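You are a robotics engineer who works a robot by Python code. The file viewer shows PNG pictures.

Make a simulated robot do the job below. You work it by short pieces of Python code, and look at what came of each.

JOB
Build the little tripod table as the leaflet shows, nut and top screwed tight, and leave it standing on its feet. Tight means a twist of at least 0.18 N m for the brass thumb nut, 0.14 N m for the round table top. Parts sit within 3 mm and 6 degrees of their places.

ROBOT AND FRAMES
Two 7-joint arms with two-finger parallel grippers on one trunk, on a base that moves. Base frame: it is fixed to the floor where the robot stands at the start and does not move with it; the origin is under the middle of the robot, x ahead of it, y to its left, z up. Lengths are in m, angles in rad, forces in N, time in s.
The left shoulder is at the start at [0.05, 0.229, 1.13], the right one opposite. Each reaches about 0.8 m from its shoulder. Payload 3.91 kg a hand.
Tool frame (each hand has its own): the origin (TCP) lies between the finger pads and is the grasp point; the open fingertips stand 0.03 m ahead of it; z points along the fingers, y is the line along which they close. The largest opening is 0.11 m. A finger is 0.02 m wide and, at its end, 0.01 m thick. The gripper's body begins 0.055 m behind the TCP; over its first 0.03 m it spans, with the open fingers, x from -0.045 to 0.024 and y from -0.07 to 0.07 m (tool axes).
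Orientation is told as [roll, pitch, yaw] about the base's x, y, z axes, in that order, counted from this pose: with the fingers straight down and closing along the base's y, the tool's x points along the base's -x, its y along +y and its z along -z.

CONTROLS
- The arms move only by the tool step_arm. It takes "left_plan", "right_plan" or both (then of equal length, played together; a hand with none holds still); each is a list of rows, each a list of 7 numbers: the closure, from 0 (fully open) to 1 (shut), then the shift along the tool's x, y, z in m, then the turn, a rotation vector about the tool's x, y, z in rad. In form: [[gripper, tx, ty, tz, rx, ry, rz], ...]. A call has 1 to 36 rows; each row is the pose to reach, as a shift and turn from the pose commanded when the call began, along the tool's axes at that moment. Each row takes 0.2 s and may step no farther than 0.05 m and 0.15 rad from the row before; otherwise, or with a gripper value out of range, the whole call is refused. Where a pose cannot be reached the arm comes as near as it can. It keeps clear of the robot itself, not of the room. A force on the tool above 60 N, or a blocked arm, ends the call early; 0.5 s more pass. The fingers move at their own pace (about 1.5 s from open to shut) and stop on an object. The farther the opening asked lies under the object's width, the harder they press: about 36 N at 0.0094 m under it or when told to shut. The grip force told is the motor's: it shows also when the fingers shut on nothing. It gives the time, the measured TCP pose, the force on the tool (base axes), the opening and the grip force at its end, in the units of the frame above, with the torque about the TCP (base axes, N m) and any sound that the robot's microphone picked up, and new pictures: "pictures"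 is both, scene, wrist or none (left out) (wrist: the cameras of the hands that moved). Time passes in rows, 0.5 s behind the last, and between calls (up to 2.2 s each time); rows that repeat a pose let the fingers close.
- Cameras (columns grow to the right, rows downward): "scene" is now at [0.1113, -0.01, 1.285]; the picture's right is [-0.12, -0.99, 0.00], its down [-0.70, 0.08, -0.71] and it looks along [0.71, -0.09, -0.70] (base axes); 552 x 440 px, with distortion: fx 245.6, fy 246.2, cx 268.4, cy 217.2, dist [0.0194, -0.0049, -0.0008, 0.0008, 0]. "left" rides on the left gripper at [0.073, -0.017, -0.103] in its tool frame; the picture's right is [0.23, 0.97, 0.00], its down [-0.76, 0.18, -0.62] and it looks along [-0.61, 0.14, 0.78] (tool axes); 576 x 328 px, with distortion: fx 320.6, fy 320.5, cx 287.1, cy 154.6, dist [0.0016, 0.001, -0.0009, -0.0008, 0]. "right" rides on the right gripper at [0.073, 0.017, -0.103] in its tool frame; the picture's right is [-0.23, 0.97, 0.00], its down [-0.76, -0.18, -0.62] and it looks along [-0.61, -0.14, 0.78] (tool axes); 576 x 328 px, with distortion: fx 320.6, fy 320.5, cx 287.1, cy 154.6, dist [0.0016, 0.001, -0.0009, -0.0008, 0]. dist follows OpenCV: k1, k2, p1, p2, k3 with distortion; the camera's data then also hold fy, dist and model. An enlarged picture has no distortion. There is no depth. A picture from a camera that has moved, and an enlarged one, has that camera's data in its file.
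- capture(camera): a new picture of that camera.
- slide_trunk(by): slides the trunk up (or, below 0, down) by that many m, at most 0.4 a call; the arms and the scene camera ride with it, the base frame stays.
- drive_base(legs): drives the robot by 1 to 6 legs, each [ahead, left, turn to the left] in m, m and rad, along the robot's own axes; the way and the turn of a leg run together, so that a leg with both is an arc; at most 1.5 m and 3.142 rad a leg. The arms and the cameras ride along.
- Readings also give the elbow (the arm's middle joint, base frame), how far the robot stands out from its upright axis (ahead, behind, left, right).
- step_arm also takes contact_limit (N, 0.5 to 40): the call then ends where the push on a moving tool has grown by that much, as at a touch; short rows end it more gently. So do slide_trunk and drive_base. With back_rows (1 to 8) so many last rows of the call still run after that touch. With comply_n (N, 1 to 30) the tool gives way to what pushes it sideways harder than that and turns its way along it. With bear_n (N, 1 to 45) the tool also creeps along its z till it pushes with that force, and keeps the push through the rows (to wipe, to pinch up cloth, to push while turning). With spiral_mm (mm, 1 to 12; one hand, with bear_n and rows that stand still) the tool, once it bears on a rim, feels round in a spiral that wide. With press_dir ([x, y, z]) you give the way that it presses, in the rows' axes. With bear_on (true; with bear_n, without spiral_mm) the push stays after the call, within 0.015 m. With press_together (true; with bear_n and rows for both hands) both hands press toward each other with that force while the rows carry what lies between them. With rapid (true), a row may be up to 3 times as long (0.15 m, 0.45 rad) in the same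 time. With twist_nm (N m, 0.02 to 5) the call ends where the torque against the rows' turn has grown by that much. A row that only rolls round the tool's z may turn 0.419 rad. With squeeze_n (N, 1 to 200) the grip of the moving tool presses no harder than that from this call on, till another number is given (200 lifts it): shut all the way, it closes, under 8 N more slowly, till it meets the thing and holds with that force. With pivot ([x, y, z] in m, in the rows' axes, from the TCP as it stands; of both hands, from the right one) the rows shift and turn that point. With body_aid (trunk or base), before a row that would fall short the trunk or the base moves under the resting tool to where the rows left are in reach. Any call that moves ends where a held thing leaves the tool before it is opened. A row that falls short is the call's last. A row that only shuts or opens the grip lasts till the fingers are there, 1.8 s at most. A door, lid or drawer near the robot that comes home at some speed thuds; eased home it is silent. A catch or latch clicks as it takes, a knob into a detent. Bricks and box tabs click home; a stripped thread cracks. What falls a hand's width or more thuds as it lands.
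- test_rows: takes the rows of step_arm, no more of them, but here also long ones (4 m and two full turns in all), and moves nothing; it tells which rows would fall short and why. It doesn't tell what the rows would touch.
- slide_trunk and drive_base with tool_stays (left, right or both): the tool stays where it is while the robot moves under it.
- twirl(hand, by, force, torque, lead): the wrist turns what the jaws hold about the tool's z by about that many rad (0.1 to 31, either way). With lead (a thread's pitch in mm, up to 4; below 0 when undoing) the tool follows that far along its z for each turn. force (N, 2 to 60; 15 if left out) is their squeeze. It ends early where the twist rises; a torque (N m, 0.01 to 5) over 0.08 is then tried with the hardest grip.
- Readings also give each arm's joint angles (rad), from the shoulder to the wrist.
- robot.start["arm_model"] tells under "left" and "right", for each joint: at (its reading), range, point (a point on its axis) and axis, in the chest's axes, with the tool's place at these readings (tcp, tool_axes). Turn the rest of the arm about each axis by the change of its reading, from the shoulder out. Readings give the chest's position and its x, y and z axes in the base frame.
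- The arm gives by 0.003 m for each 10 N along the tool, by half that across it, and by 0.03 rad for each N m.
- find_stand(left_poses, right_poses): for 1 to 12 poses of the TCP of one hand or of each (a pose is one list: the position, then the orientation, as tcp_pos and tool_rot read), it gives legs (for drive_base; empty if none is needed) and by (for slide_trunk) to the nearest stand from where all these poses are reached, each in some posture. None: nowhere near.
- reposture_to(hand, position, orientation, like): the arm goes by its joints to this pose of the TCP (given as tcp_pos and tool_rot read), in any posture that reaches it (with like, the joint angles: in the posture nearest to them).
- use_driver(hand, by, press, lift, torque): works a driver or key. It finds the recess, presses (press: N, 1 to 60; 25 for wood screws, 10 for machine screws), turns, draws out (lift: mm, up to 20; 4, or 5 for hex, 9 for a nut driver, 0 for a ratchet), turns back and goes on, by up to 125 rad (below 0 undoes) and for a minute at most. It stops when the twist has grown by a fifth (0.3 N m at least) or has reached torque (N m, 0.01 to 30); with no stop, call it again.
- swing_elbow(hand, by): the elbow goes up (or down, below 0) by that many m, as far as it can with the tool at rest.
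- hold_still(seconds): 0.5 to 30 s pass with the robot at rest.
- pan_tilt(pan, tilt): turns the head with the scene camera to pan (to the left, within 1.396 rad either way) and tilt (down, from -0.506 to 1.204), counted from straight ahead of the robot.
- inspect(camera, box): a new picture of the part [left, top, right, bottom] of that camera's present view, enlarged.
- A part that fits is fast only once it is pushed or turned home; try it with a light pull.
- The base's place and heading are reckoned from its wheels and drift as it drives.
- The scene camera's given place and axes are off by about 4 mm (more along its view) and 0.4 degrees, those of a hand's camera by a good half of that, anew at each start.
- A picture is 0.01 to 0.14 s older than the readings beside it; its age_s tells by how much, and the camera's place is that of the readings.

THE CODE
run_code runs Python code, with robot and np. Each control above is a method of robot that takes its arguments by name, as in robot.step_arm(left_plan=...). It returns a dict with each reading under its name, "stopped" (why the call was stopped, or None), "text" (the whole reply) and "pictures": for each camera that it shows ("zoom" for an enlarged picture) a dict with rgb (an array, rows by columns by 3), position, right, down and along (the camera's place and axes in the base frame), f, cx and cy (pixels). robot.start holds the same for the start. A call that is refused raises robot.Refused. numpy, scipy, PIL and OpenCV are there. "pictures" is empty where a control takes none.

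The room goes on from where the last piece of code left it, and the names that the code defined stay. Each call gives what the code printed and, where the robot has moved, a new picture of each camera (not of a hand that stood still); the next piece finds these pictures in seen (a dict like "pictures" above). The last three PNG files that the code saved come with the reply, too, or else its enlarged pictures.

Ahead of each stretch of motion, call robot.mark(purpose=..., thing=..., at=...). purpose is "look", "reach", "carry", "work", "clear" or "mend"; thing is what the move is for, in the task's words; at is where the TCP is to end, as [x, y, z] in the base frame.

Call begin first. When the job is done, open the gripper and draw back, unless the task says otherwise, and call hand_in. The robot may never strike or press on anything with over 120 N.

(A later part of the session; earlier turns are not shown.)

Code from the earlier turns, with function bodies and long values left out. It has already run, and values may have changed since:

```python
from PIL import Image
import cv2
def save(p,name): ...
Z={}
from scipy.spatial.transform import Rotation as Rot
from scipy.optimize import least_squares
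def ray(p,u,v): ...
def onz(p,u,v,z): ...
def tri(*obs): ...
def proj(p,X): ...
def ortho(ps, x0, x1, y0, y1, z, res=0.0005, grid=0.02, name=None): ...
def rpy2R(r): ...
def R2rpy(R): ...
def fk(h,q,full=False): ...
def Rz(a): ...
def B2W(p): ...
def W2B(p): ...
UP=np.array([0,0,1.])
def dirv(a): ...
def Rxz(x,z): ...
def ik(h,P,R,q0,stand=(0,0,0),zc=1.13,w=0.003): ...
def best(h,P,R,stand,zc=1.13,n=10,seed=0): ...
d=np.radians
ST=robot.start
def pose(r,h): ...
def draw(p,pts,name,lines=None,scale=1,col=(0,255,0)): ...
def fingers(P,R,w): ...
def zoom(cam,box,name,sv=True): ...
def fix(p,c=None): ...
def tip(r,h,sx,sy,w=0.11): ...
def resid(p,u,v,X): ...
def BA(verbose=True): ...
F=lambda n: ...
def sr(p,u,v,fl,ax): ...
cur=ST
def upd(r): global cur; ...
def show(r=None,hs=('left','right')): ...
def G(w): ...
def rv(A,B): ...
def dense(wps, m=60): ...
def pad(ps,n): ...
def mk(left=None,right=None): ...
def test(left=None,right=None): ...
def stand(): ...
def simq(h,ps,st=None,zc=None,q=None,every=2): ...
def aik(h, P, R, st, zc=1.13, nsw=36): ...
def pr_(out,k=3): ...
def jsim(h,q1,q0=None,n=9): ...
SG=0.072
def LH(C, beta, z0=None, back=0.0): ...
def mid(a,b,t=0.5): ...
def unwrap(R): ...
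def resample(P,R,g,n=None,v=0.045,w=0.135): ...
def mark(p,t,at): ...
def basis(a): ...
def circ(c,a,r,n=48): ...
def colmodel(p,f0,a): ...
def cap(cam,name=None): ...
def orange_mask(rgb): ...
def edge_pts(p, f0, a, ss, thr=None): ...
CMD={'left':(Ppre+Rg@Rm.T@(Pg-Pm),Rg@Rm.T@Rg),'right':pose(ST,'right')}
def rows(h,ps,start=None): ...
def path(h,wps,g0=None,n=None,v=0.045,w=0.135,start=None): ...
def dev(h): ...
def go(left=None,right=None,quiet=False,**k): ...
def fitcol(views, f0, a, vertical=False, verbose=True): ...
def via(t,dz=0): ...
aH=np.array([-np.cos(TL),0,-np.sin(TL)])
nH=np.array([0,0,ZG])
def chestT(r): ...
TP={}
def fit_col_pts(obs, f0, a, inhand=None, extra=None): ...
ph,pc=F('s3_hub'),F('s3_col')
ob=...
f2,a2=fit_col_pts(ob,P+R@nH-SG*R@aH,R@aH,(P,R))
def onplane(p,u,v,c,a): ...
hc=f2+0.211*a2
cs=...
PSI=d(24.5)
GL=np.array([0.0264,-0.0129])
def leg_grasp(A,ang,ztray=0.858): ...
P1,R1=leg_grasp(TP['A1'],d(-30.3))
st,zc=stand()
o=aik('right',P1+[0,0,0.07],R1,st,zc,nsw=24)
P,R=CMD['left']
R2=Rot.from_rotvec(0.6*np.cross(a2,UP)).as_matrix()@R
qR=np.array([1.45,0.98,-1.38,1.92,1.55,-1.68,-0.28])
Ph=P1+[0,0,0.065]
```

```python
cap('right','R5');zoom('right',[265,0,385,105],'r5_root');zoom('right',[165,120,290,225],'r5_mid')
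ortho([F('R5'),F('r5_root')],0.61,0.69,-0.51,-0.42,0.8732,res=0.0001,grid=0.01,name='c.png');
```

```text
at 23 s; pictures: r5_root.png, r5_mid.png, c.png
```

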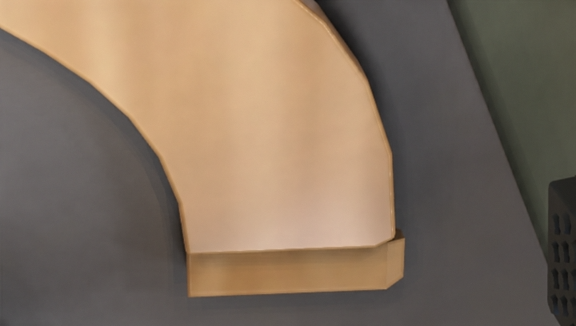

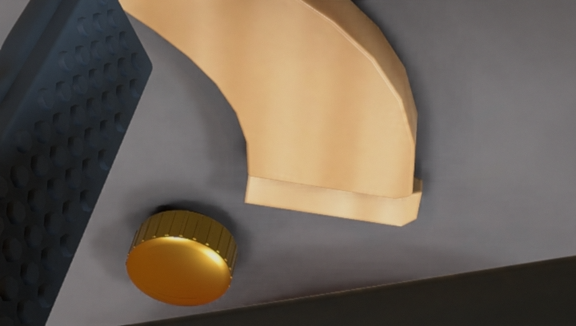

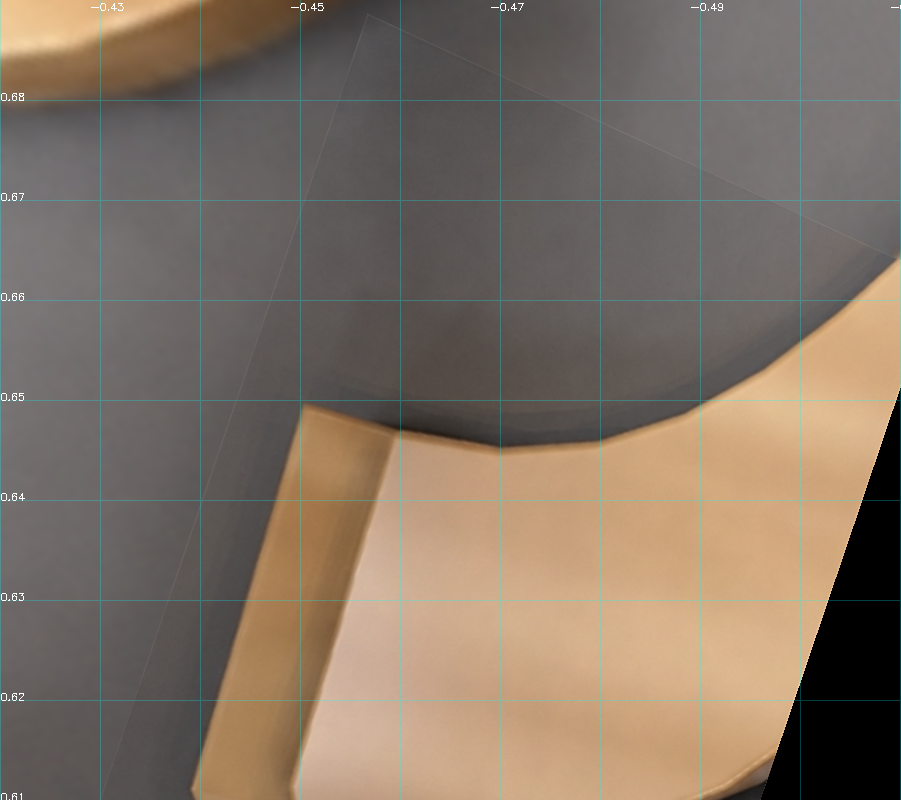

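```python
print(cur['text'])
S3=Z['S3'];cap('scene','S5')
a=cv2.resize(S3['rgb'][130:300,220:500],None,fx=3,fy=3,interpolation=cv2.INTER_CUBIC);b=cv2.resize(Z['S5']['rgb'][130:300,220:500],None,fx=3,fy=3,interpolation=cv2.INTER_CUBIC)
zoom('scene',[295,175,415,271],'s5_legs')
Image.fromarray(np.vstack([a,b])).save('a.png')
ortho([F('R5'),F('r5_root'),F('r5_mid')],0.58,0.88,-0.6,-0.34,0.8732,res=0.0003,grid=0.02,name='c.png');
```

```text
time_s: 23.2
left_tcp_pos: [0.5758, -0.1114, 0.9158]
left_tool_rot: [-0.006, -1.051, -0.974]
left_wrist_force: [0.1, -0.2, -0.1]
left_ft_torque: [-0.01, 0.04, 0.06]
left_width: 0.0242
left_grasp_force: 36.3
left_joint angles: [1.593, 1.052, -2.014, 1.969, -0.681, 0.281, 1.967]
left_elbow: [0.2593, 0.1894, 1.1281]
right_tcp_pos: [0.6448, -0.474, 0.9561]
right_tool_rot: [0.001, 0.0, 1.472]
right_wrist_force: [0.2, 0.4, -0.2]
right_ft_torque: [0.02, -0.03, 0.0]
right_width: 0.1099
right_grasp_force: 0.0
right_joint angles: [1.41, 0.979, -1.332, 1.927, 1.525, -1.702, -0.288]
right_elbow: [0.5159, -0.7414, 1.1058]
trunk travel left (down, up): [-0.353, 0.15]
robot x, y, heading: [0.1641, -0.3422, 0.248]
stands out: [0.5, 0.295, 0.559, 0.542]
chest position: [0.1669, -0.3398, 1.1329]
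chest axes: [[0.9692, 0.2463, -0.0001], [-0.2463, 0.9692, -0.0001], [0.0001, 0.0001, 1.0]]
head pan, tilt: [-0.12, 0.778]
at 23 s; pictures: s5_legs.png, a.png, c.png
```

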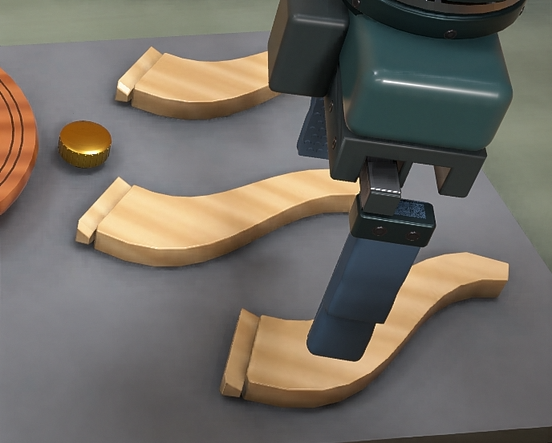

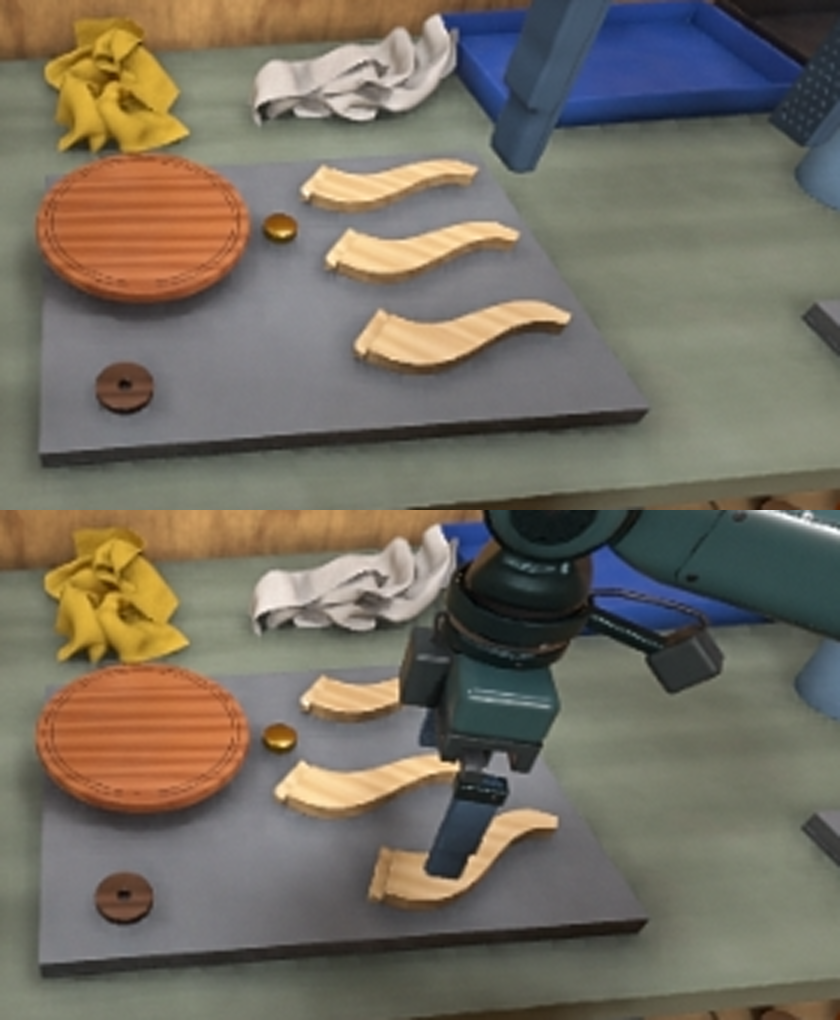

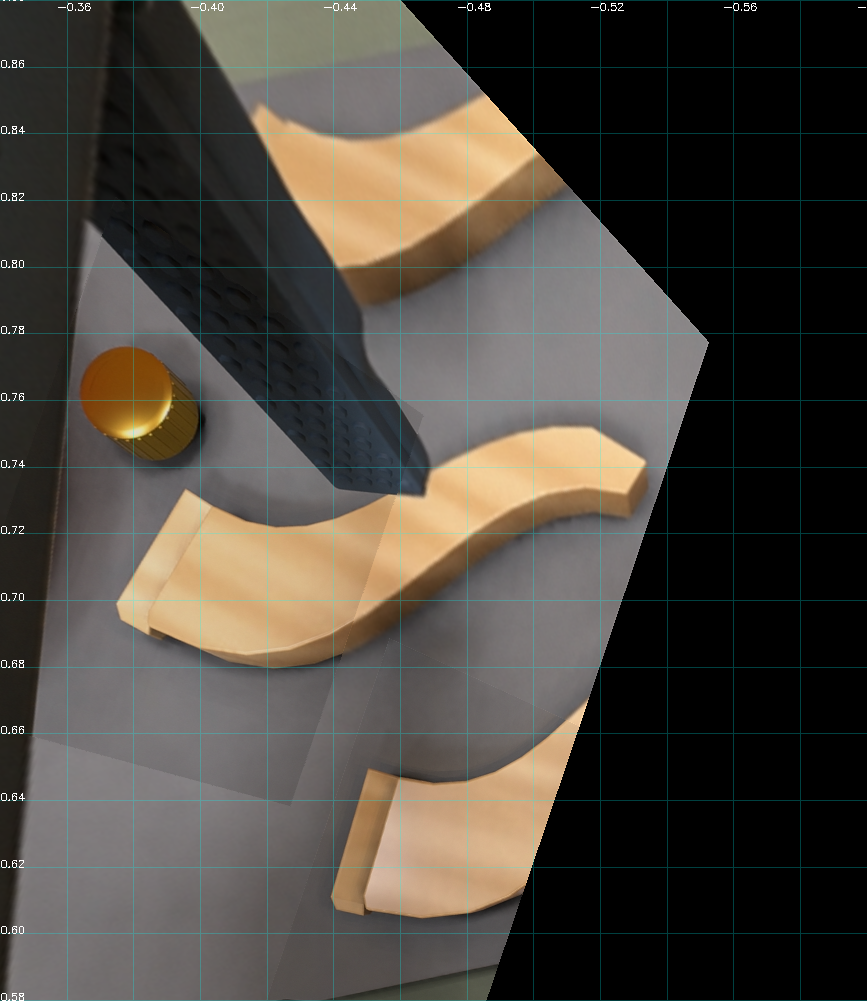

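```python
for k,o in {'A':[('r5_root',187,254),('s5_legs',261,315)],'D':[('r5_root',189,297),('s5_legs',242,309)],'A2':[('r5_mid',247,176),('s5_legs',132,187)],'D2':[('r5_mid',245,203),('s5_legs',120,177)],'nut':[('r5_mid',178,271),('s5_legs',85,136)]}.items():
    X,e=tri(*[(F(n),u,v) for n,u,v in o]);print(k,X,e)
px=np.array([(190,249),(240,269),(288,279),(335,276),(380,264),(423,245),(467,222),(510,198),(555,173),(602,150),(652,132),(705,122),(762,123),(845,173),(815,221),(753,212),(698,222),(650,244),(607,271),(567,303),(530,334),(492,364),(453,393),(413,418),(368,441),(311,463),(245,471),(172,462),(95,429),(97,408),(190,249)],float)
dd_=(px-px[0])*0.0002;LEGO=np.stack([dd_@[0.863,0.505],dd_@[0.505,-0.863]],1)
TT=0.0146
def legmodel(O,Rl):
    # Rl columns: e_r, e_u, n ; O: corner A on the mid-plane
    L=[[(r,u,s*TT/2) for r,u in LEGO] for s in (1,)]
    for s in (1,-1): L.append([(0,0,s*.0042),(-.0095,0,s*.007),(-.0095,-.040,s*.007),(-.008,-.044,s*.0045),(0,-.044,s*.003)])
    L.append([(-.0095,-.040,.007),(-.0095,-.040,-.007)]);L.append([(-.0095,0,.007),(-.0095,0,-.007)])
    return [O+np.array(l)@Rl.T for l in L]
def legR(ang): return np.stack([dirv(ang-np.pi/2),dirv(ang),UP],1)
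zt=0.8728
pa=F('r5_root');A_=onz(pa,187,254,zt);D_=onz(pa,189,297,zt);T_=onz(pa,387,290,zt)
ang=np.arctan2(*(D_-T_)[[1,0]]);print(A_,D_,T_,np.degrees(ang),np.linalg.norm(D_-T_))
O=A_-[0,0,TT/2]
draw(pa,None,'a.png',legmodel(O,legR(ang)),scale=2);draw(F('s5_legs'),None,'b.png',legmodel(O,legR(ang)),scale=2);
```

```text
A [ 0.647  -0.4586  0.871 ] [0.0003, 0.0003]
D [ 0.6493 -0.4498  0.8716] [0.0005, 0.0005]
A2 [ 0.7301 -0.4012  0.8696] [0.0007, 0.0007]
D2 [ 0.7337 -0.3947  0.8723] [0.0003, 0.0003]
nut [ 0.7637 -0.3766  0.872 ] [0.0005, 0.0005]
[ 0.647  -0.4592  0.8728] [ 0.6495 -0.45    0.8728] [ 0.6109 -0.4385  0.8728] -16.555539390641428 0.04032731966505278
at 23 s; pictures: a.png, b.png
```

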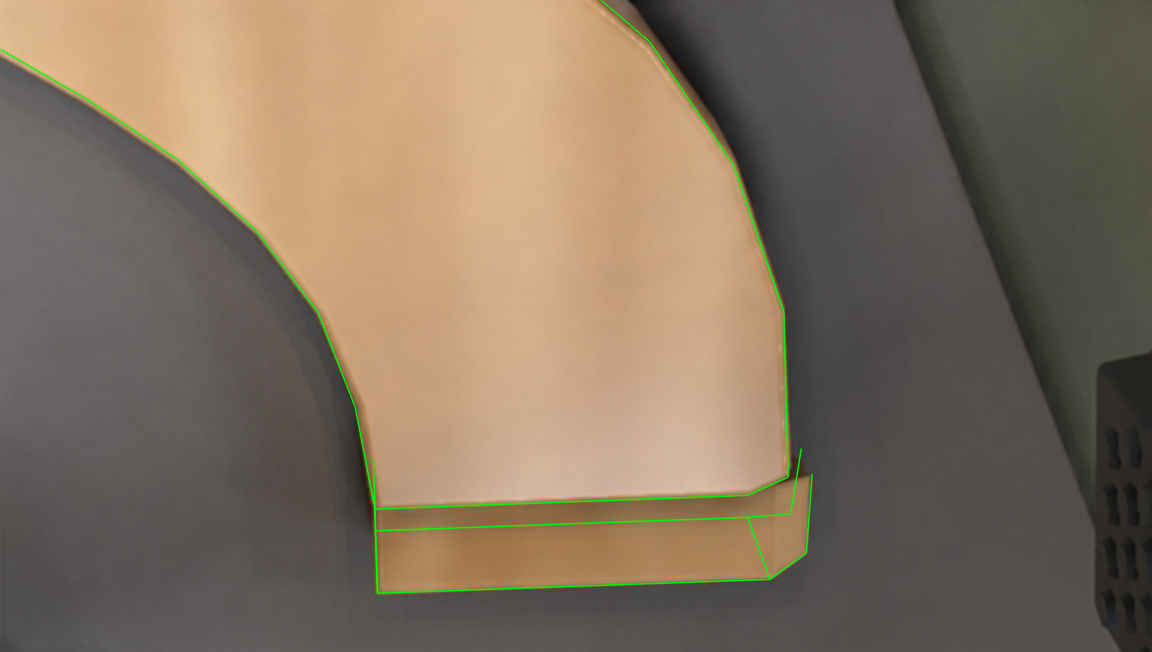

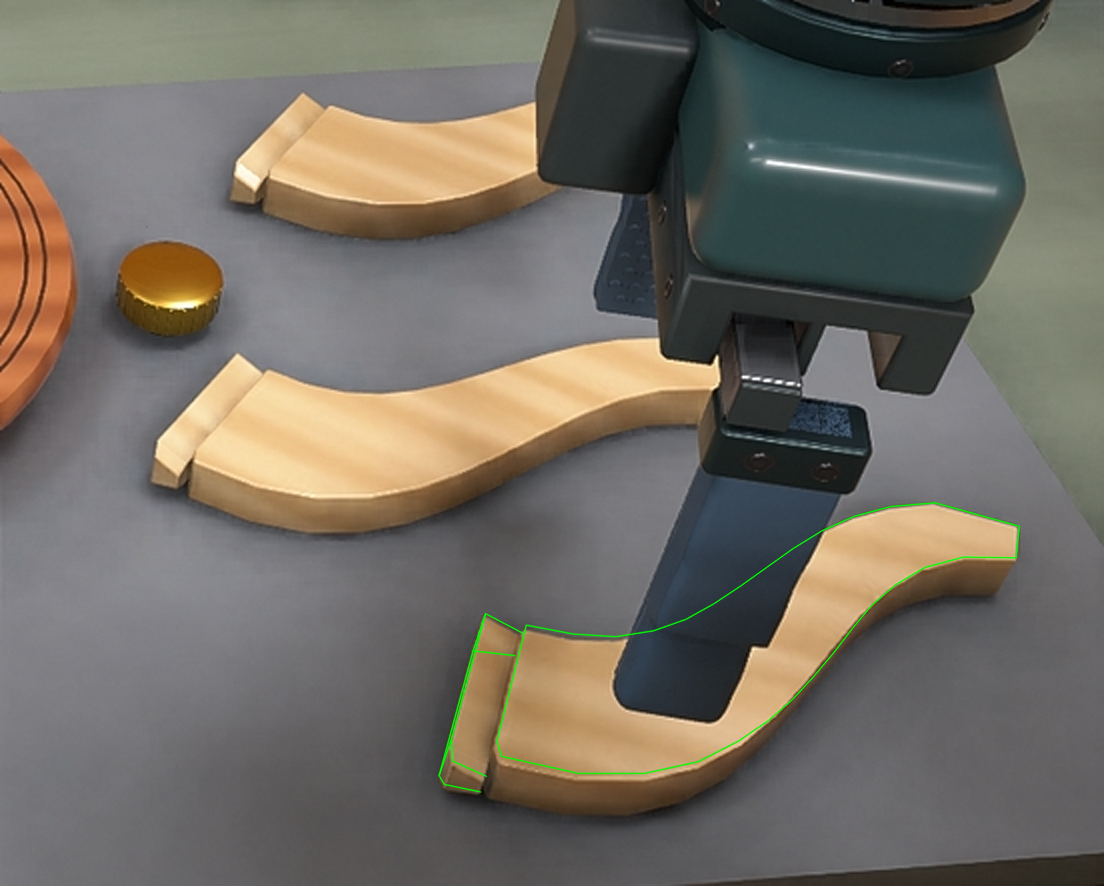

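```python
P1,R1=leg_grasp(np.array([0.647,-0.459,0]),d(-16.5))
mark('reach','first leg',P1)
ps=path('right',[(P1+[0,0,0.03],R1,G(0.06)),(P1,R1,G(0.058))],n=7)
ps+=[(P1,R1,1.),(P1,R1,1.)]
test(right=ps)
r=go(right=ps)
p=fix(zoom('right',[190,40,400,215],'r6',False));draw(p,None,'a.png',legmodel(O,legR(ang))+fingers(*pose(cur,'right'),cur['right_width']),scale=2);
```

```text
9 rows: every row is in reach
t 26.0 stopped: None
right [ 0.6276 -0.4801  0.889 ] [0.001 0.001 1.711] F [0.8, 0.4, -0.8] T [0.01, 0.02, -0.01] w 0.0413 g 35.8 
   q [1.274, 1.019, -1.389, 1.99, 1.403, -1.569, -0.506] el [0.502, -0.7531, 1.0827]
right joints allow a turn about the tool's z of: [3.491, -2.443] | trunk travel left (down, up): [-0.353, 0.15] | robot x, y, heading: [0.1641, -0.3422, 0.248] | stands out: [0.493, 0.295, 0.559, 0.548] | chest position: [0.1669, -0.3399, 1.1328]
dev right [ 0.4668  0.549  -1.    ] [-0.0011  0.0009  0.0006]
at 26 s; pictures: scene, right, a.png
```

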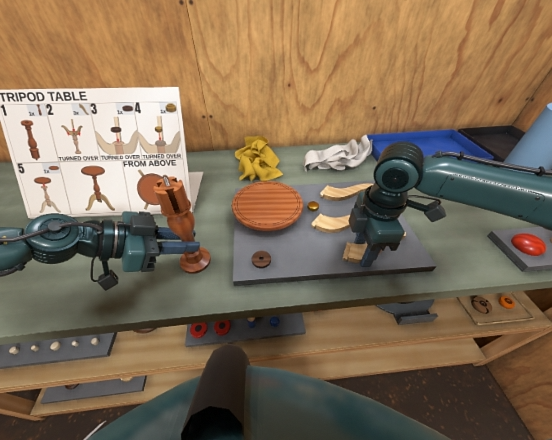

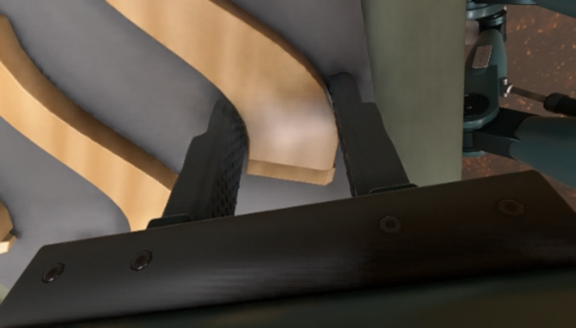

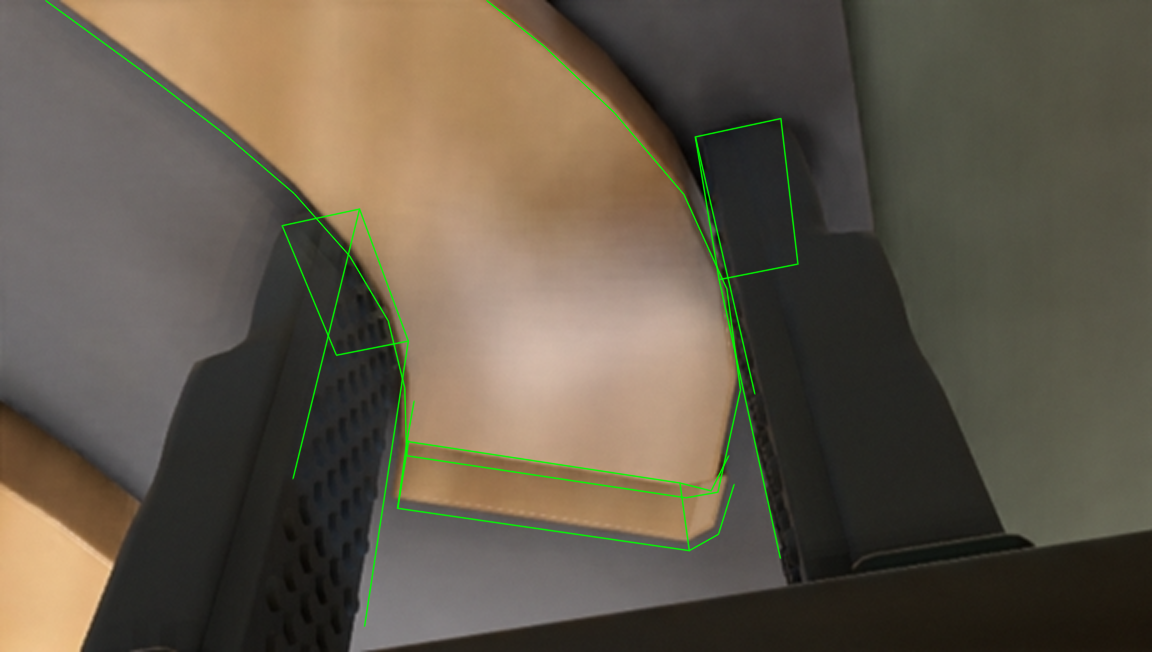

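```python
def grad_imgs(p,sig=1.2):
    f=cv2.GaussianBlur(p['rgb'].astype(np.float32),(0,0),sig)
    f=np.log(f+15)
    return cv2.Sobel(f,cv2.CV_32F,1,0,ksize=3)/8,cv2.Sobel(f,cv2.CV_32F,0,1,ksize=3)/8
def samp(L,step=0.0015):
    L=np.array(L,float);P=[];T=[]
    for a,b in zip(L[:-1],L[1:]):
        l=np.linalg.norm(b-a);n=max(int(l/step),1)
        for t in (np.arange(n)+.5)/n: P.append(a+(b-a)*t);T.append((b-a)/l)
    return np.array(P),np.array(T)
def edgefit(views,O,Rm,sig,rng=(8,5,3),verbose=True,extra=None):
    # views: [(picture, function(O,R,picture)->list of local polylines)]; sig: priors (3 shifts, 3 turns) in local axes
    G_=[grad_imgs(p) for p,_ in views];O0,R0m=O.copy(),Rm.copy();x=np.zeros(6)
    ps_=lambda x:(O0+R0m@x[:3],R0m@Rot.from_rotvec(x[3:]).as_matrix())
    for rg in rng:
        O,Rm=ps_(x);data=[]
        for (p,fn),(gx,gy) in zip(views,G_):
            PT_=[samp(l) for l in fn(O,Rm,p)];Pl=np.vstack([a for a,b in PT_]);Tl=np.vstack([b for a,b in PT_])
            uv=proj(p,O+Pl@Rm.T);t=proj(p,O+(Pl+1e-4*Tl)@Rm.T)-uv;t/=np.linalg.norm(t,axis=1,keepdims=True);n=np.stack([-t[:,1],t[:,0]],1)
            h,w=p['rgb'].shape[:2];ks=np.arange(-rg,rg+.01,.25);Q=(uv[:,None]+ks[None,:,None]*n[:,None]).astype(np.float32)
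            g=np.linalg.norm(cv2.remap(gx,Q[...,0],Q[...,1],cv2.INTER_LINEAR)*n[:,0,None,None]+cv2.remap(gy,Q[...,0],Q[...,1],cv2.INTER_LINEAR)*n[:,1,None,None],axis=2)
            k=(g*np.exp(-.5*(ks/rg/1.0)**2)).argmax(1);gm=g[np.arange(len(k)),k]
            ok=(k>0)&(k<len(ks)-1)&(gm>0.012)&(uv[:,0]>rg+2)&(uv[:,0]<w-rg-2)&(uv[:,1]>rg+2)&(uv[:,1]<h-rg-2)
            data.append((p,Pl[ok],n[ok],Q[np.arange(len(k)),k][ok].astype(float)))
        def f(x):
            O,Rm=ps_(x);r=[((proj(p,O+Pl@Rm.T)-q)*n).sum(1) for p,Pl,n,q in data]
            r=np.concatenate(r);r=np.sign(r)*np.sqrt(np.log1p(r**2))/1.5
            return np.r_[r,x/np.array(sig),extra(O,Rm) if extra else []]
        s=least_squares(f,x,x_scale=0.001);x=s.x
    if verbose:
        O,Rm=ps_(x);sd=np.sqrt(np.diag(np.linalg.inv(s.jac.T@s.jac)))
        print('fit n',[len(d_[1]) for d_ in data],'med px',[round(float(np.median(np.abs(((proj(p,O+Pl@Rm.T)-q)*n).sum(1)))),2) for p,Pl,n,q in data],'x mm',x[:3]*1000,'deg',np.degrees(x[3:]),'sd',(sd[:3]*1000).round(2),np.degrees(sd[3:]).round(2))
    return ps_(x)
# hub frame: origin at centre of the end face, z along the stud, x toward the slot in question
SB,SW,SN,NW,FW=0.0120,0.0074,0.0208,0.00465,0.0080
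def slotline(k):
    L=np.array([(0.0209,-FW,0),(SN,-NW,0),(SB,-SW,0),(SB,SW,0),(SN,NW,0),(0.0209,FW,0)]);return L@Rz(k*2*np.pi/3).T
def arc(a0,a1,r,z,n=12):
    t=np.linspace(a0,a1,n);return np.stack([r*np.cos(t),r*np.sin(t),np.full(n,z)],1)
def sil(O,Rm,p,segs):
    v=Rm.T@(p['position']-O);a=np.arctan2(v[1],v[0]);D=np.hypot(v[0],v[1]);out=[]
    for (z0,r0),(z1,r1) in segs:
        for sg in(-1,1):
            b=a+sg*np.arccos(r0/D);out.append([r0*dirv(b)+z0*UP,r1*dirv(b)+z1*UP])
    return out
def hubtop(O,Rm,p):
    return [slotline(k)[1:5] for k in range(3)]+[arc(k*2*np.pi/3+.4,(k+1)*2*np.pi/3-.4,.0225,0) for k in range(3)]+sil(O,Rm,p,[((.003,.0035),(.014,.0035))])
def W_(O,Rm,Ls): return [O+np.array(l)@Rm.T for l in Ls]
ph=fix(zoom('scene',[135,160,210,220],'s6_hub',False))
P,R=pose(cur,'left');f3=P+R@np.array([-0.002,-0.001,0.013])-SG*UP
Oh=onz(ph,*proj(ph,f3+0.211*UP)[0],1.0515);Rh=Rz(d(-27.5));print(f3)
Oh,Rh=edgefit([(ph,hubtop)],Oh,Rh,[.005,.005,.0003,.005,.005,.1],rng=(14,8,4,3))
print(Oh,np.degrees(np.arctan2(Rh[1,0],Rh[0,0])))
draw(ph,None,'a.png',W_(Oh,Rh,hubtop(Oh,Rh,ph))+colmodel(ph,Oh-0.211*UP,UP)[:2],scale=2);
pc=fix(zoom('scene',[140,190,240,280],'s6_col',False));draw(pc,None,'b.png',colmodel(pc,Oh-0.211*UP,UP),scale=2);
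```

```text
[ 0.5818 -0.1221  0.8391]
fit n [110] med px [0.63] x mm [-0.6203  1.2179  0.1372] deg [ 0.2319 -0.0715  0.3945] sd [0.21 0.38 0.29] [0.2  0.22 0.39]
[ 0.5801 -0.122   1.0516] -27.10566232066385
at 26 s; pictures: a.png, b.png
```

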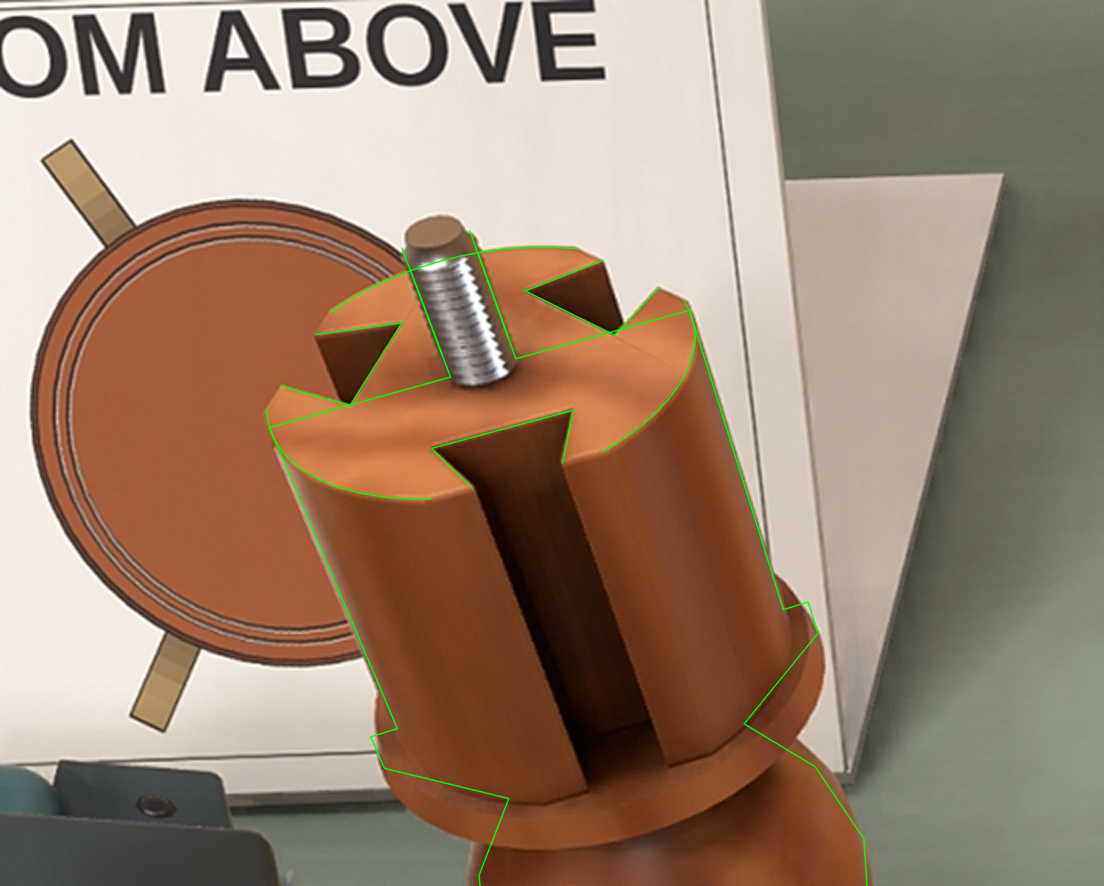

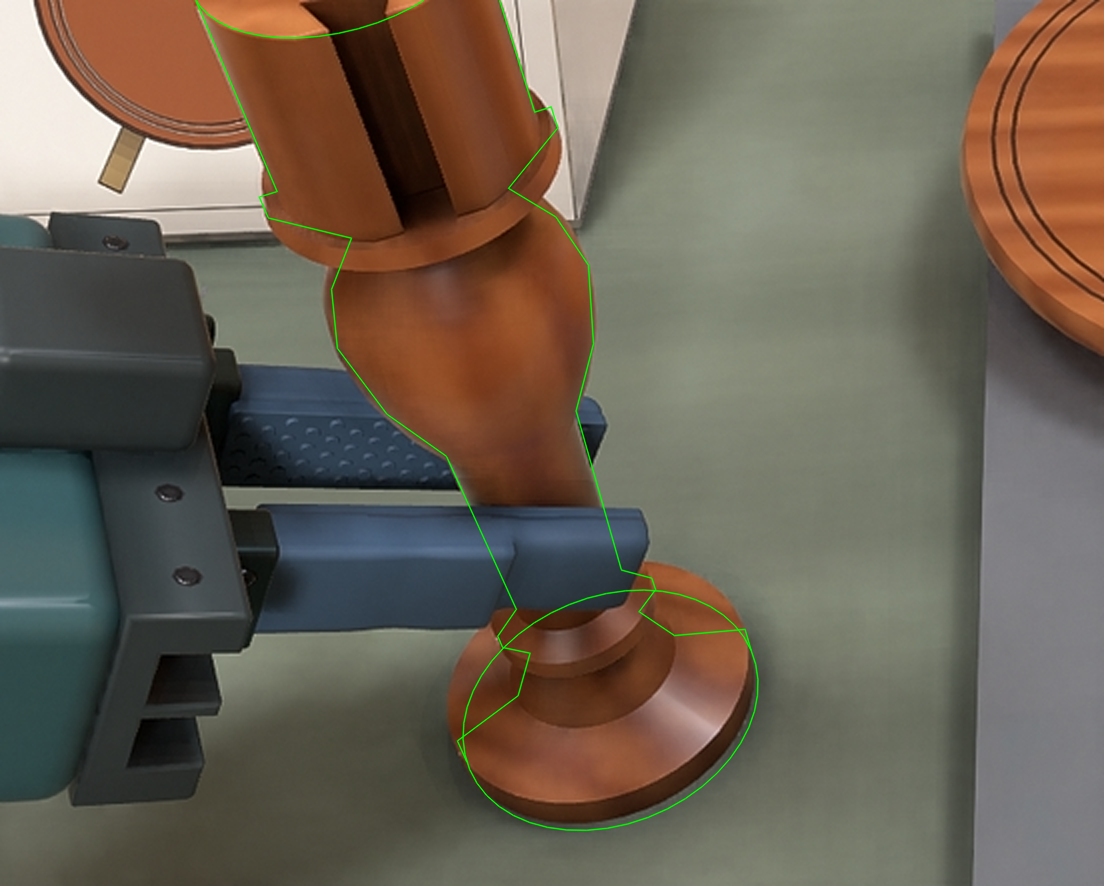

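```python
TT=0.014
def legface(O,Rm,p):
    t=TT/2
    return [[(r,u,t) for r,u in LEGO[0:8]],[(r,u,t) for r,u in LEGO[22:29]],[(-.0095,0,.007),(-.0095,-.040,.007)],[(0,-.002,t),(0,-.034,t)],[(-.001,0,.005),(-.0095,0,.007)]]
def leg_in_hand(O=None,Rl=None,name='r7',sig=[.002,.002,.0005,.008,.008,.05]):
    p=fix(zoom('right',[170,10,400,200],name,False));P,R=pose(cur,'right')
    if O is None: O,Rl=P+R@LH0[0],R@LH0[1]
    O,Rl=edgefit([(p,legface)],O,Rl,sig,rng=(8,5,3))
    draw(p,None,'a.png',legmodel(O,Rl),scale=2)
    return R.T@(O-P),R.T@Rl
P,R=pose(cur,'right');O=np.array([0.6472,-0.4595,0.865])
LH0=leg_in_hand(O,legR(d(-16.5)));print(LH0)
RA=0.0218
def leg_target(Oh,Rh,gap,LHx,out=0.):
    Rl=np.stack([Rh[:,0],Rh[:,2],-Rh[:,1]],1);O=Oh+(RA+out)*Rh[:,0]+(0.044+gap)*Rh[:,2]
    R=Rl@LHx[1].T;return O-R@LHx[0],R
Rh=Rz(d(-27.1))
Pi,Ri=leg_target(Oh,Rh,0.008,LH0);print(Pi,R2rpy(Ri))
def carry_leg(Pi,Ri,Rh):
    P,R=CMD['right'];w_=rv(R,Ri);print('turn',np.degrees(np.linalg.norm(w_)))
    Rt=lambda t:R@Rot.from_rotvec(t*w_).as_matrix()
    Pa=Pi+0.035*Rh[:,0]+0.012*UP
    return path('right',[(P+[0,0,0.035],R,1),(P+0.25*(Pa-P)+[0,0,0.055],Rt(.25),1),(Pa,Rt(.96),1),(Pi,Ri,1)])
ps=carry_leg(Pi,Ri,Rh);test(right=ps);simq('right',ps,every=3);
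for P,R,g in ps[::3]:
    O=P+R@LH0[0];L=np.vstack(legmodel(O,R@LH0[1]));print(P.round(3),'low',L[:,2].min().round(3),'to axis',np.hypot(*(L[:,:2]-Oh[:2]).T).min().round(3))
```

```text
fit n [141] med px [0.25] x mm [ 0.5502  0.1045 -0.5613] deg [-0.1724 -0.163   0.0769] sd [0.23 0.11 0.24] [0.36 0.37 0.26]
(array([-0.0171, -0.0222,  0.0245]), array([[ 0.9103,  0.414 , -0.0003],
       [ 0.414 , -0.9103, -0.0029],
       [-0.0015,  0.0025, -1.    ]]))
[ 0.6105 -0.165   1.0905] [-1.5736  0.4268  2.669 ]
turn 114.19743209553852
18 rows: every row is in reach
0 [ 1.31  1.02 -1.36  2.    1.44 -1.61 -0.5 ] err 0.0000 margin 0.40 [ 0.22 -0.48 -0.04]
3 [ 1.41  1.   -1.28  2.16  1.36 -1.56 -0.52] err 0.0000 margin 0.36 [ 0.23 -0.48 -0.02]
6 [ 1.44  0.91 -1.26  2.25  1.14 -1.43 -0.55] err 0.0000 margin 0.26 [ 0.25 -0.46 -0.02]
9 [ 1.44  0.82 -1.26  2.28  0.87 -1.26 -0.62] err 0.0000 margin 0.23 [ 0.27 -0.44 -0.02]
12 [ 1.38  0.72 -1.29  2.23  0.55 -1.02 -0.7 ] err 0.0000 margin 0.28 [ 0.29 -0.42 -0.04]
15 [ 1.27  0.61 -1.3   2.09  0.2  -0.69 -0.78] err 0.0000 margin 0.42 [ 0.3  -0.39 -0.07]
17 [ 1.17  0.55 -1.3   2.12  0.01 -0.67 -0.78] err 0.0000 margin 0.40 [ 0.3  -0.37 -0.1 ]
[ 0.627 -0.481  0.911] low 0.88 to axis 0.32
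[ 0.629 -0.434  0.981] low 0.95 to axis 0.273
[ 0.633 -0.37   1.022] low 0.991 to axis 0.209
[ 0.637 -0.307  1.061] low 1.028 to axis 0.149
[ 0.64  -0.245  1.09 ] low 1.057 to axis 0.092
[ 0.642 -0.185  1.102] low 1.071 to axis 0.05
at 26 s; pictures: scene, a.png
```

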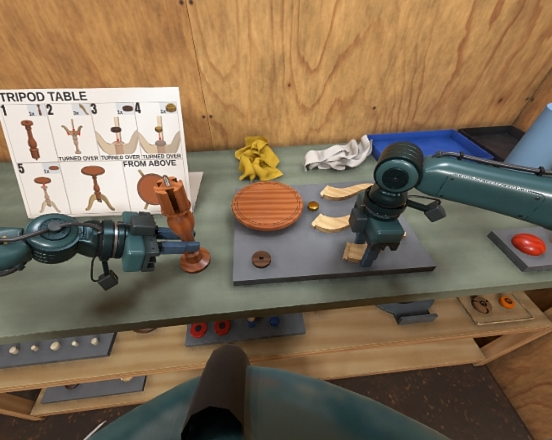

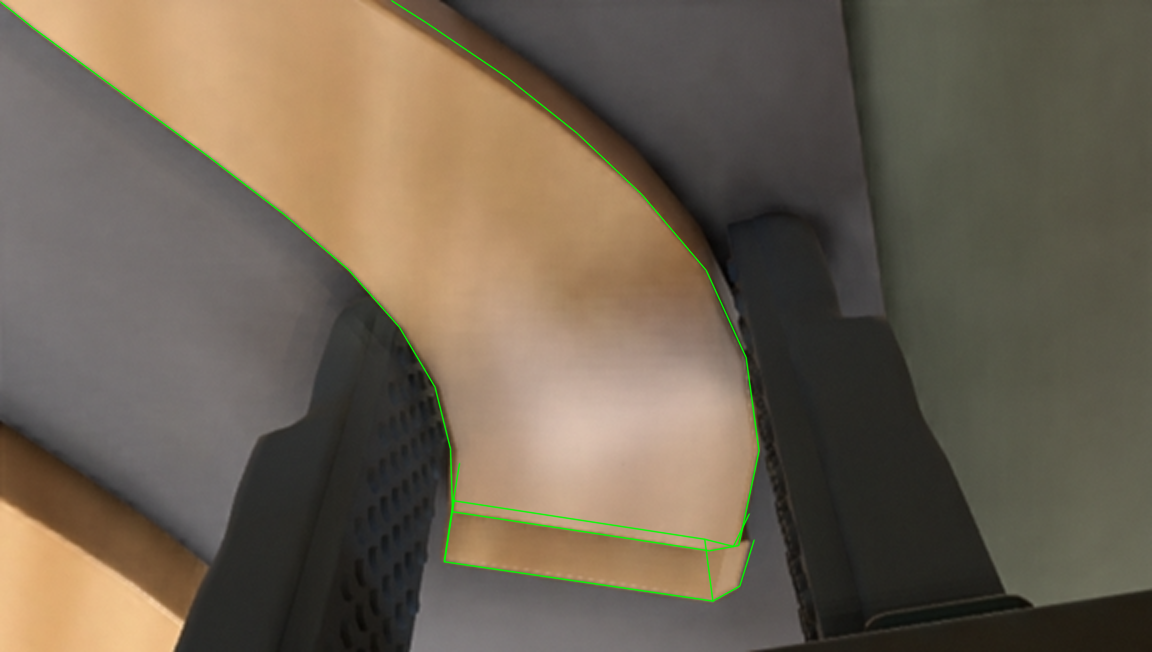

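```python
mark('carry','first leg',Pi-[0,0,0.052])
r=go(right=ps)
def box_at(p,X,half,aspect):
    u,v=proj(p,X)[0];h,w=p['rgb'].shape[:2]
    u=np.clip(u,half,w-half);v=np.clip(v,half*aspect,h-half*aspect)
    return [u-half,v-half*aspect,u+half,v+half*aspect]
def zat(cam,X,half,name):
    p=fix(cap(cam));return fix(zoom(cam,box_at(p,X,half,0.797 if cam=='scene' else 0.57),name,False))
def look_slot(Oh,Rh,LHx):
    P,R=pose(cur,'right');X=Oh+0.016*Rh[:,0]
    pa=zat('scene',X+[0,0,0.01],45,'sx');pb=zat('right',X,75,'rx')
    for p,n in((pa,'a.png'),(pb,'b.png')):
        draw(p,None,n,W_(Oh,Rh,hubtop(Oh,Rh,p))+legmodel(P+R@LHx[0],R@LHx[1]),scale=2)
    return pa,pb
pa,pb=look_slot(Oh,Rh,LH0)
```

```text
t 30.2 stopped: None
right [ 0.6096 -0.1658  1.0914] [-1.574  0.428  2.67 ] F [0.6, 0.6, -0.3] T [-0.05, 0.01, 0.01] w 0.0413 g 36.2 
   q [1.183, 0.55, -1.312, 2.119, 0.003, -0.677, -0.761] el [0.5536, -0.627, 1.0351]
right joints allow a turn about the tool's z of: [2.967, -3.84] | trunk travel left (down, up): [-0.353, 0.15] | robot x, y, heading: [0.1641, -0.3422, 0.248] | stands out: [0.507, 0.295, 0.559, 0.438] | chest position: [0.1669, -0.3399, 1.1331]
dev right [-0.8524 -0.8334  0.9165] [-0.0002 -0.0012  0.0012]
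at 30 s; pictures: scene, right, a.png, b.png
```

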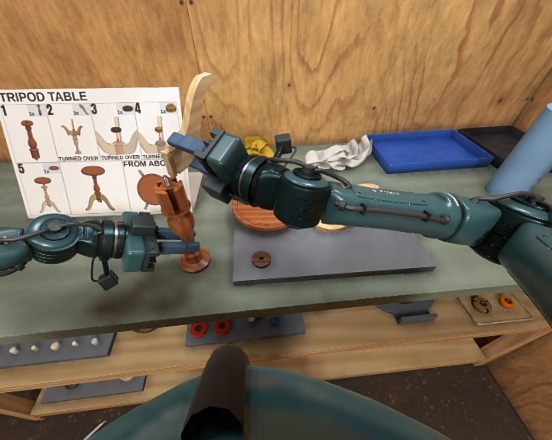

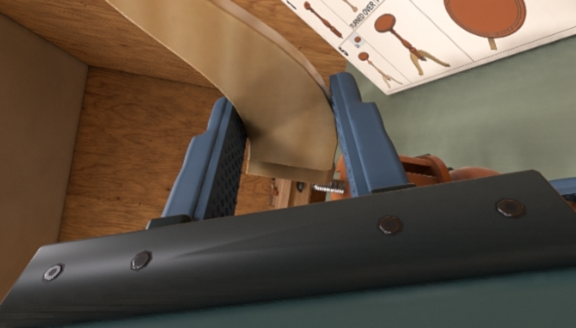

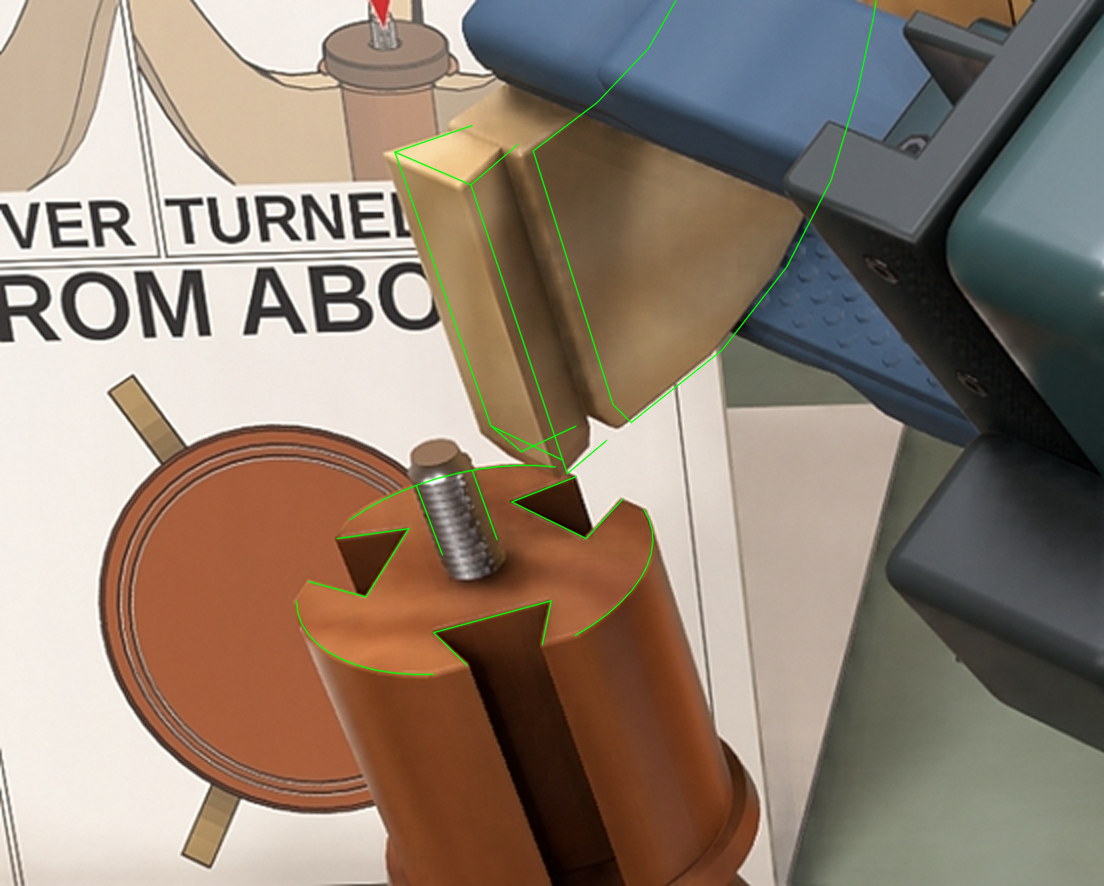

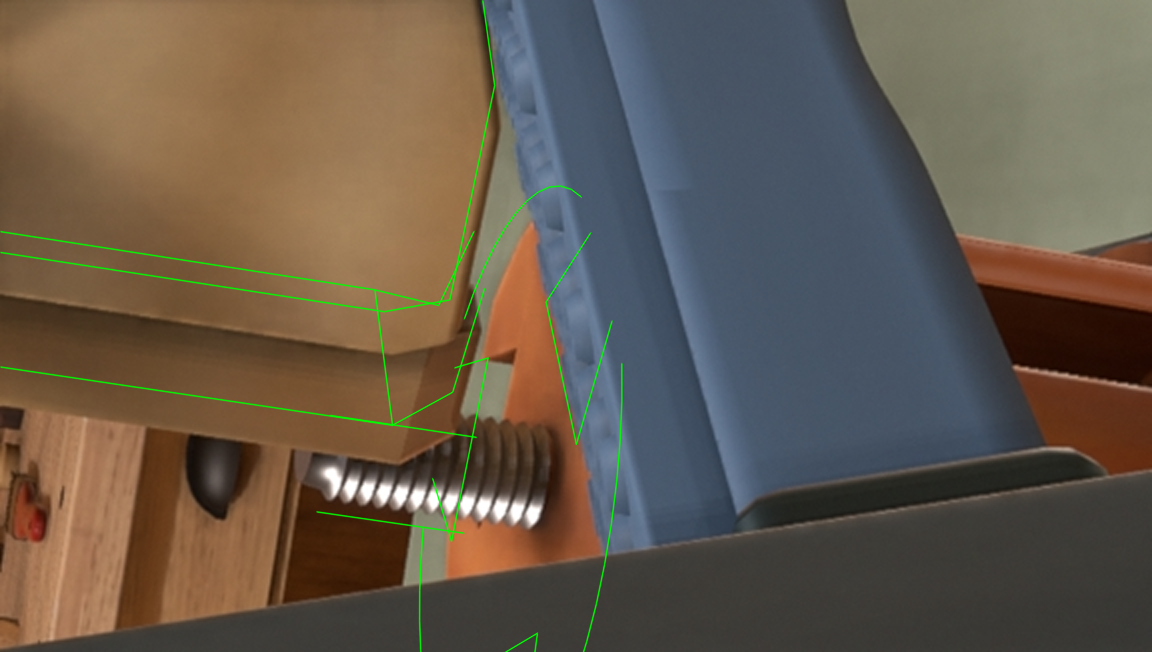

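```python
CT={}
for h,yy in (('left',-0.017),('right',0.017)):
    p=ST['pictures'][h];P,R=pose(ST,h);A=np.stack([p['right'],p['down'],p['along']],1);U,_,Vt=np.linalg.svd(R.T@A);CT[h]=(R.T@(p['position']-P),U@Vt);print(CT[h])
def tool_of(p,h=None):
    h=h or p['cam'];assert not p.get('fixed')
    A=np.stack([p['right'],p['down'],p['along']],1);U,_,Vt=np.linalg.svd(A);R=U@Vt@CT[h][1].T;return p['position']-R@CT[h][0],R
def now(h): return tool_of(cap(h))
for n in ['r6','r7','rx']:
    P,R=tool_of(Z[n]);print(n,P,R2rpy(R),Z[n]['age_s'])
print(now('right')[0],pose(cur,'right')[0],CMD['right'][0],R2rpy(CMD['right'][1]))
print(now('left')[0],R2rpy(now('left')[1]))
```

```text
(array([ 0.0734, -0.017 , -0.1028]), array([[ 0.2286, -0.7615, -0.6065],
       [ 0.9735,  0.177 ,  0.1446],
       [-0.0028, -0.6235,  0.7818]]))
(array([ 0.0741,  0.017 , -0.1034]), array([[-0.226 , -0.7611, -0.6079],
       [ 0.9741, -0.1759, -0.1419],
       [ 0.0011, -0.6243,  0.7812]]))
r6 [ 0.6276 -0.48    0.8875] [0.0043 0.0029 1.7086] 0.044
r7 [ 0.6276 -0.48    0.8875] [0.0043 0.0029 1.7086] 0.044
rx [ 0.6075 -0.1634  1.0901] [-1.5723  0.4253  2.6679] 0.047
[ 0.6075 -0.1634  1.0901] [ 0.6096 -0.1658  1.0914] [ 0.6105 -0.165   1.0905] [-1.5736  0.4268  2.669 ]
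[ 0.5754 -0.1111  0.9149] [-0.0033 -1.0536 -0.9778]
at 30 s; pictures: none, as the robot has not moved
```

```python
for h,yy in (('left',-0.017),('right',0.017)): pass
def legface_r(O,Rm,p):
    t=TT/2
    return [[(r,u,t) for r,u in LEGO[2:8]],[(r,u,t) for r,u in LEGO[22:26]],[(-.0095,0,.0072),(-.0095,-.040,.0072)],[(0,-.002,t),(0,-.034,t)],[(-.002,0,.0052),(-.0095,0,.0072)]]
def legface_s(O,Rm,p):
    return [[(-.0095,-.002,-.0072),(-.0095,-.039,-.0072)],[(-.0095,-.002,.0072),(-.0095,-.039,.0072)],[(-.0095,0,-.0065),(-.0095,0,.0065)],[(-.009,0,-.007),(-.002,0,-.0048)],[(r,u,TT/2) for r,u in LEGO[27:29]]]
def hub_r(O,Rm,p):
    return [[(SN,sg*NW,-.022),(SN,sg*NW,-.04)] for sg in(-1,1)]+[arc(d(35),d(92),.0225,0)]
def shifted(p,dv):
    q=dict(p);q['position']=p['position']+dv;return q
def rel_fit(Oh,Rh,LHx,hubr=hub_r,hubs=None,rngh=(20,10,5,3)):
    pl=fix(zoom('right',[170,10,400,200],'r7',False));P,R=tool_of(Z['r7'])
    Ol,Rl=edgefit([(pl,legface_r)],P+R@LHx[0],R@LHx[1],[.002,.002,.0003,.006,.006,.05],rng=(12,6,3))
    X=Oh+0.016*Rh[:,0];pa=zat('scene',X+[0,0,0.01],45,'sx');pb=zat('right',X+[0,0,-0.012],100,'rx')
    O2,_=edgefit([(pa,legface_s)],Ol,Rl,[.002,.002,.002,1e-4,1e-4,1e-4],rng=(10,6,3))
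    pa=shifted(pa,Ol-O2)
    hubs=hubs or hubtop
    Oh,Rh=edgefit([(pa,hubs)],Oh,Rh,[.003,.003,.003,.004,.004,.05],rng=(12,6,3))
    Oh,Rh=edgefit([(pa,hubs),(pb,hubr)],Oh,Rh,[.004,.004,.004,.004,.004,.05],rng=rngh)
    for p,n in((pa,'a.png'),(pb,'b.png')):
        draw(p,None,n,W_(Oh,Rh,hubs(Oh,Rh,p)+(hubr(Oh,Rh,p) if p is pb else []))+legmodel(Ol,Rl),scale=2)
    tipl=Ol-0.044*Rl[:,1];rel=Rh.T@(tipl-Oh)-[RA,0,0]
    Rt=np.stack([Rh[:,0],Rh[:,2],-Rh[:,1]],1);er=Rot.from_matrix(Rt@Rl.T).as_rotvec()
    print('hub',Oh,np.degrees(np.arctan2(Rh[1,0],Rh[0,0])),Rh[:,2],'\nlead end rel (radial,tang,up) mm',rel*1000,'turn needed (hub axes) deg',np.degrees(Rh.T@er))
    return Oh,Rh,Ol,Rl,(R.T@(Ol-P),R.T@Rl)
P,R=tool_of(Z['r6']);LH0=(R.T@(np.array([0.6472,-0.4595,0.865])-P),LH0[1]);print(LH0[0])
LH0=(np.array([-0.0171,-0.0222,0.0232]),LH0[1])
Oh2,Rh2,Ol,Rl,LH1=rel_fit(Oh,Rh,LH0);print(LH1)
```

```text
[-0.0177 -0.0223  0.0224]
fit n [102] med px [0.29] x mm [-0.1543  0.0406  0.1873] deg [ 0.0432 -0.0445  0.1171] sd [0.22 0.22 0.23] [0.33 0.32 0.26]
fit n [71] med px [0.27] x mm [ 1.4004  1.6048 -0.1952] deg [ 0. -0. -0.] sd [0.59 0.68 1.  ] [0.01 0.01 0.01]
fit n [109] med px [0.57] x mm [-2.4722 -2.1554 -0.0276] deg [ 0.0956 -0.0229 -0.2179] sd [0.64 1.16 0.9 ] [0.2  0.2  0.47]
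fit n [110, 28] med px [0.5, 0.75] x mm [-0.5112 -0.9486  0.7245] deg [ 0.0028 -0.0153 -0.275 ] sd [0.08 0.14 0.12] [0.17 0.19 0.41]
hub [ 0.576  -0.1234  1.0523] -27.592920702750757 [-0.0014 -0.0012  1.    ] 
lead end rel (radial,tang,up) mm [-0.4528  1.8695  6.9727] turn needed (hub axes) deg [ 0.1191 -0.0118 -0.3559]
(array([-0.0172, -0.0223,  0.023 ]), array([[ 0.9111,  0.4121, -0.0014],
       [ 0.4121, -0.9111, -0.0026],
       [-0.0023,  0.0018, -1.    ]]))
at 30 s; pictures: a.png, b.png
```

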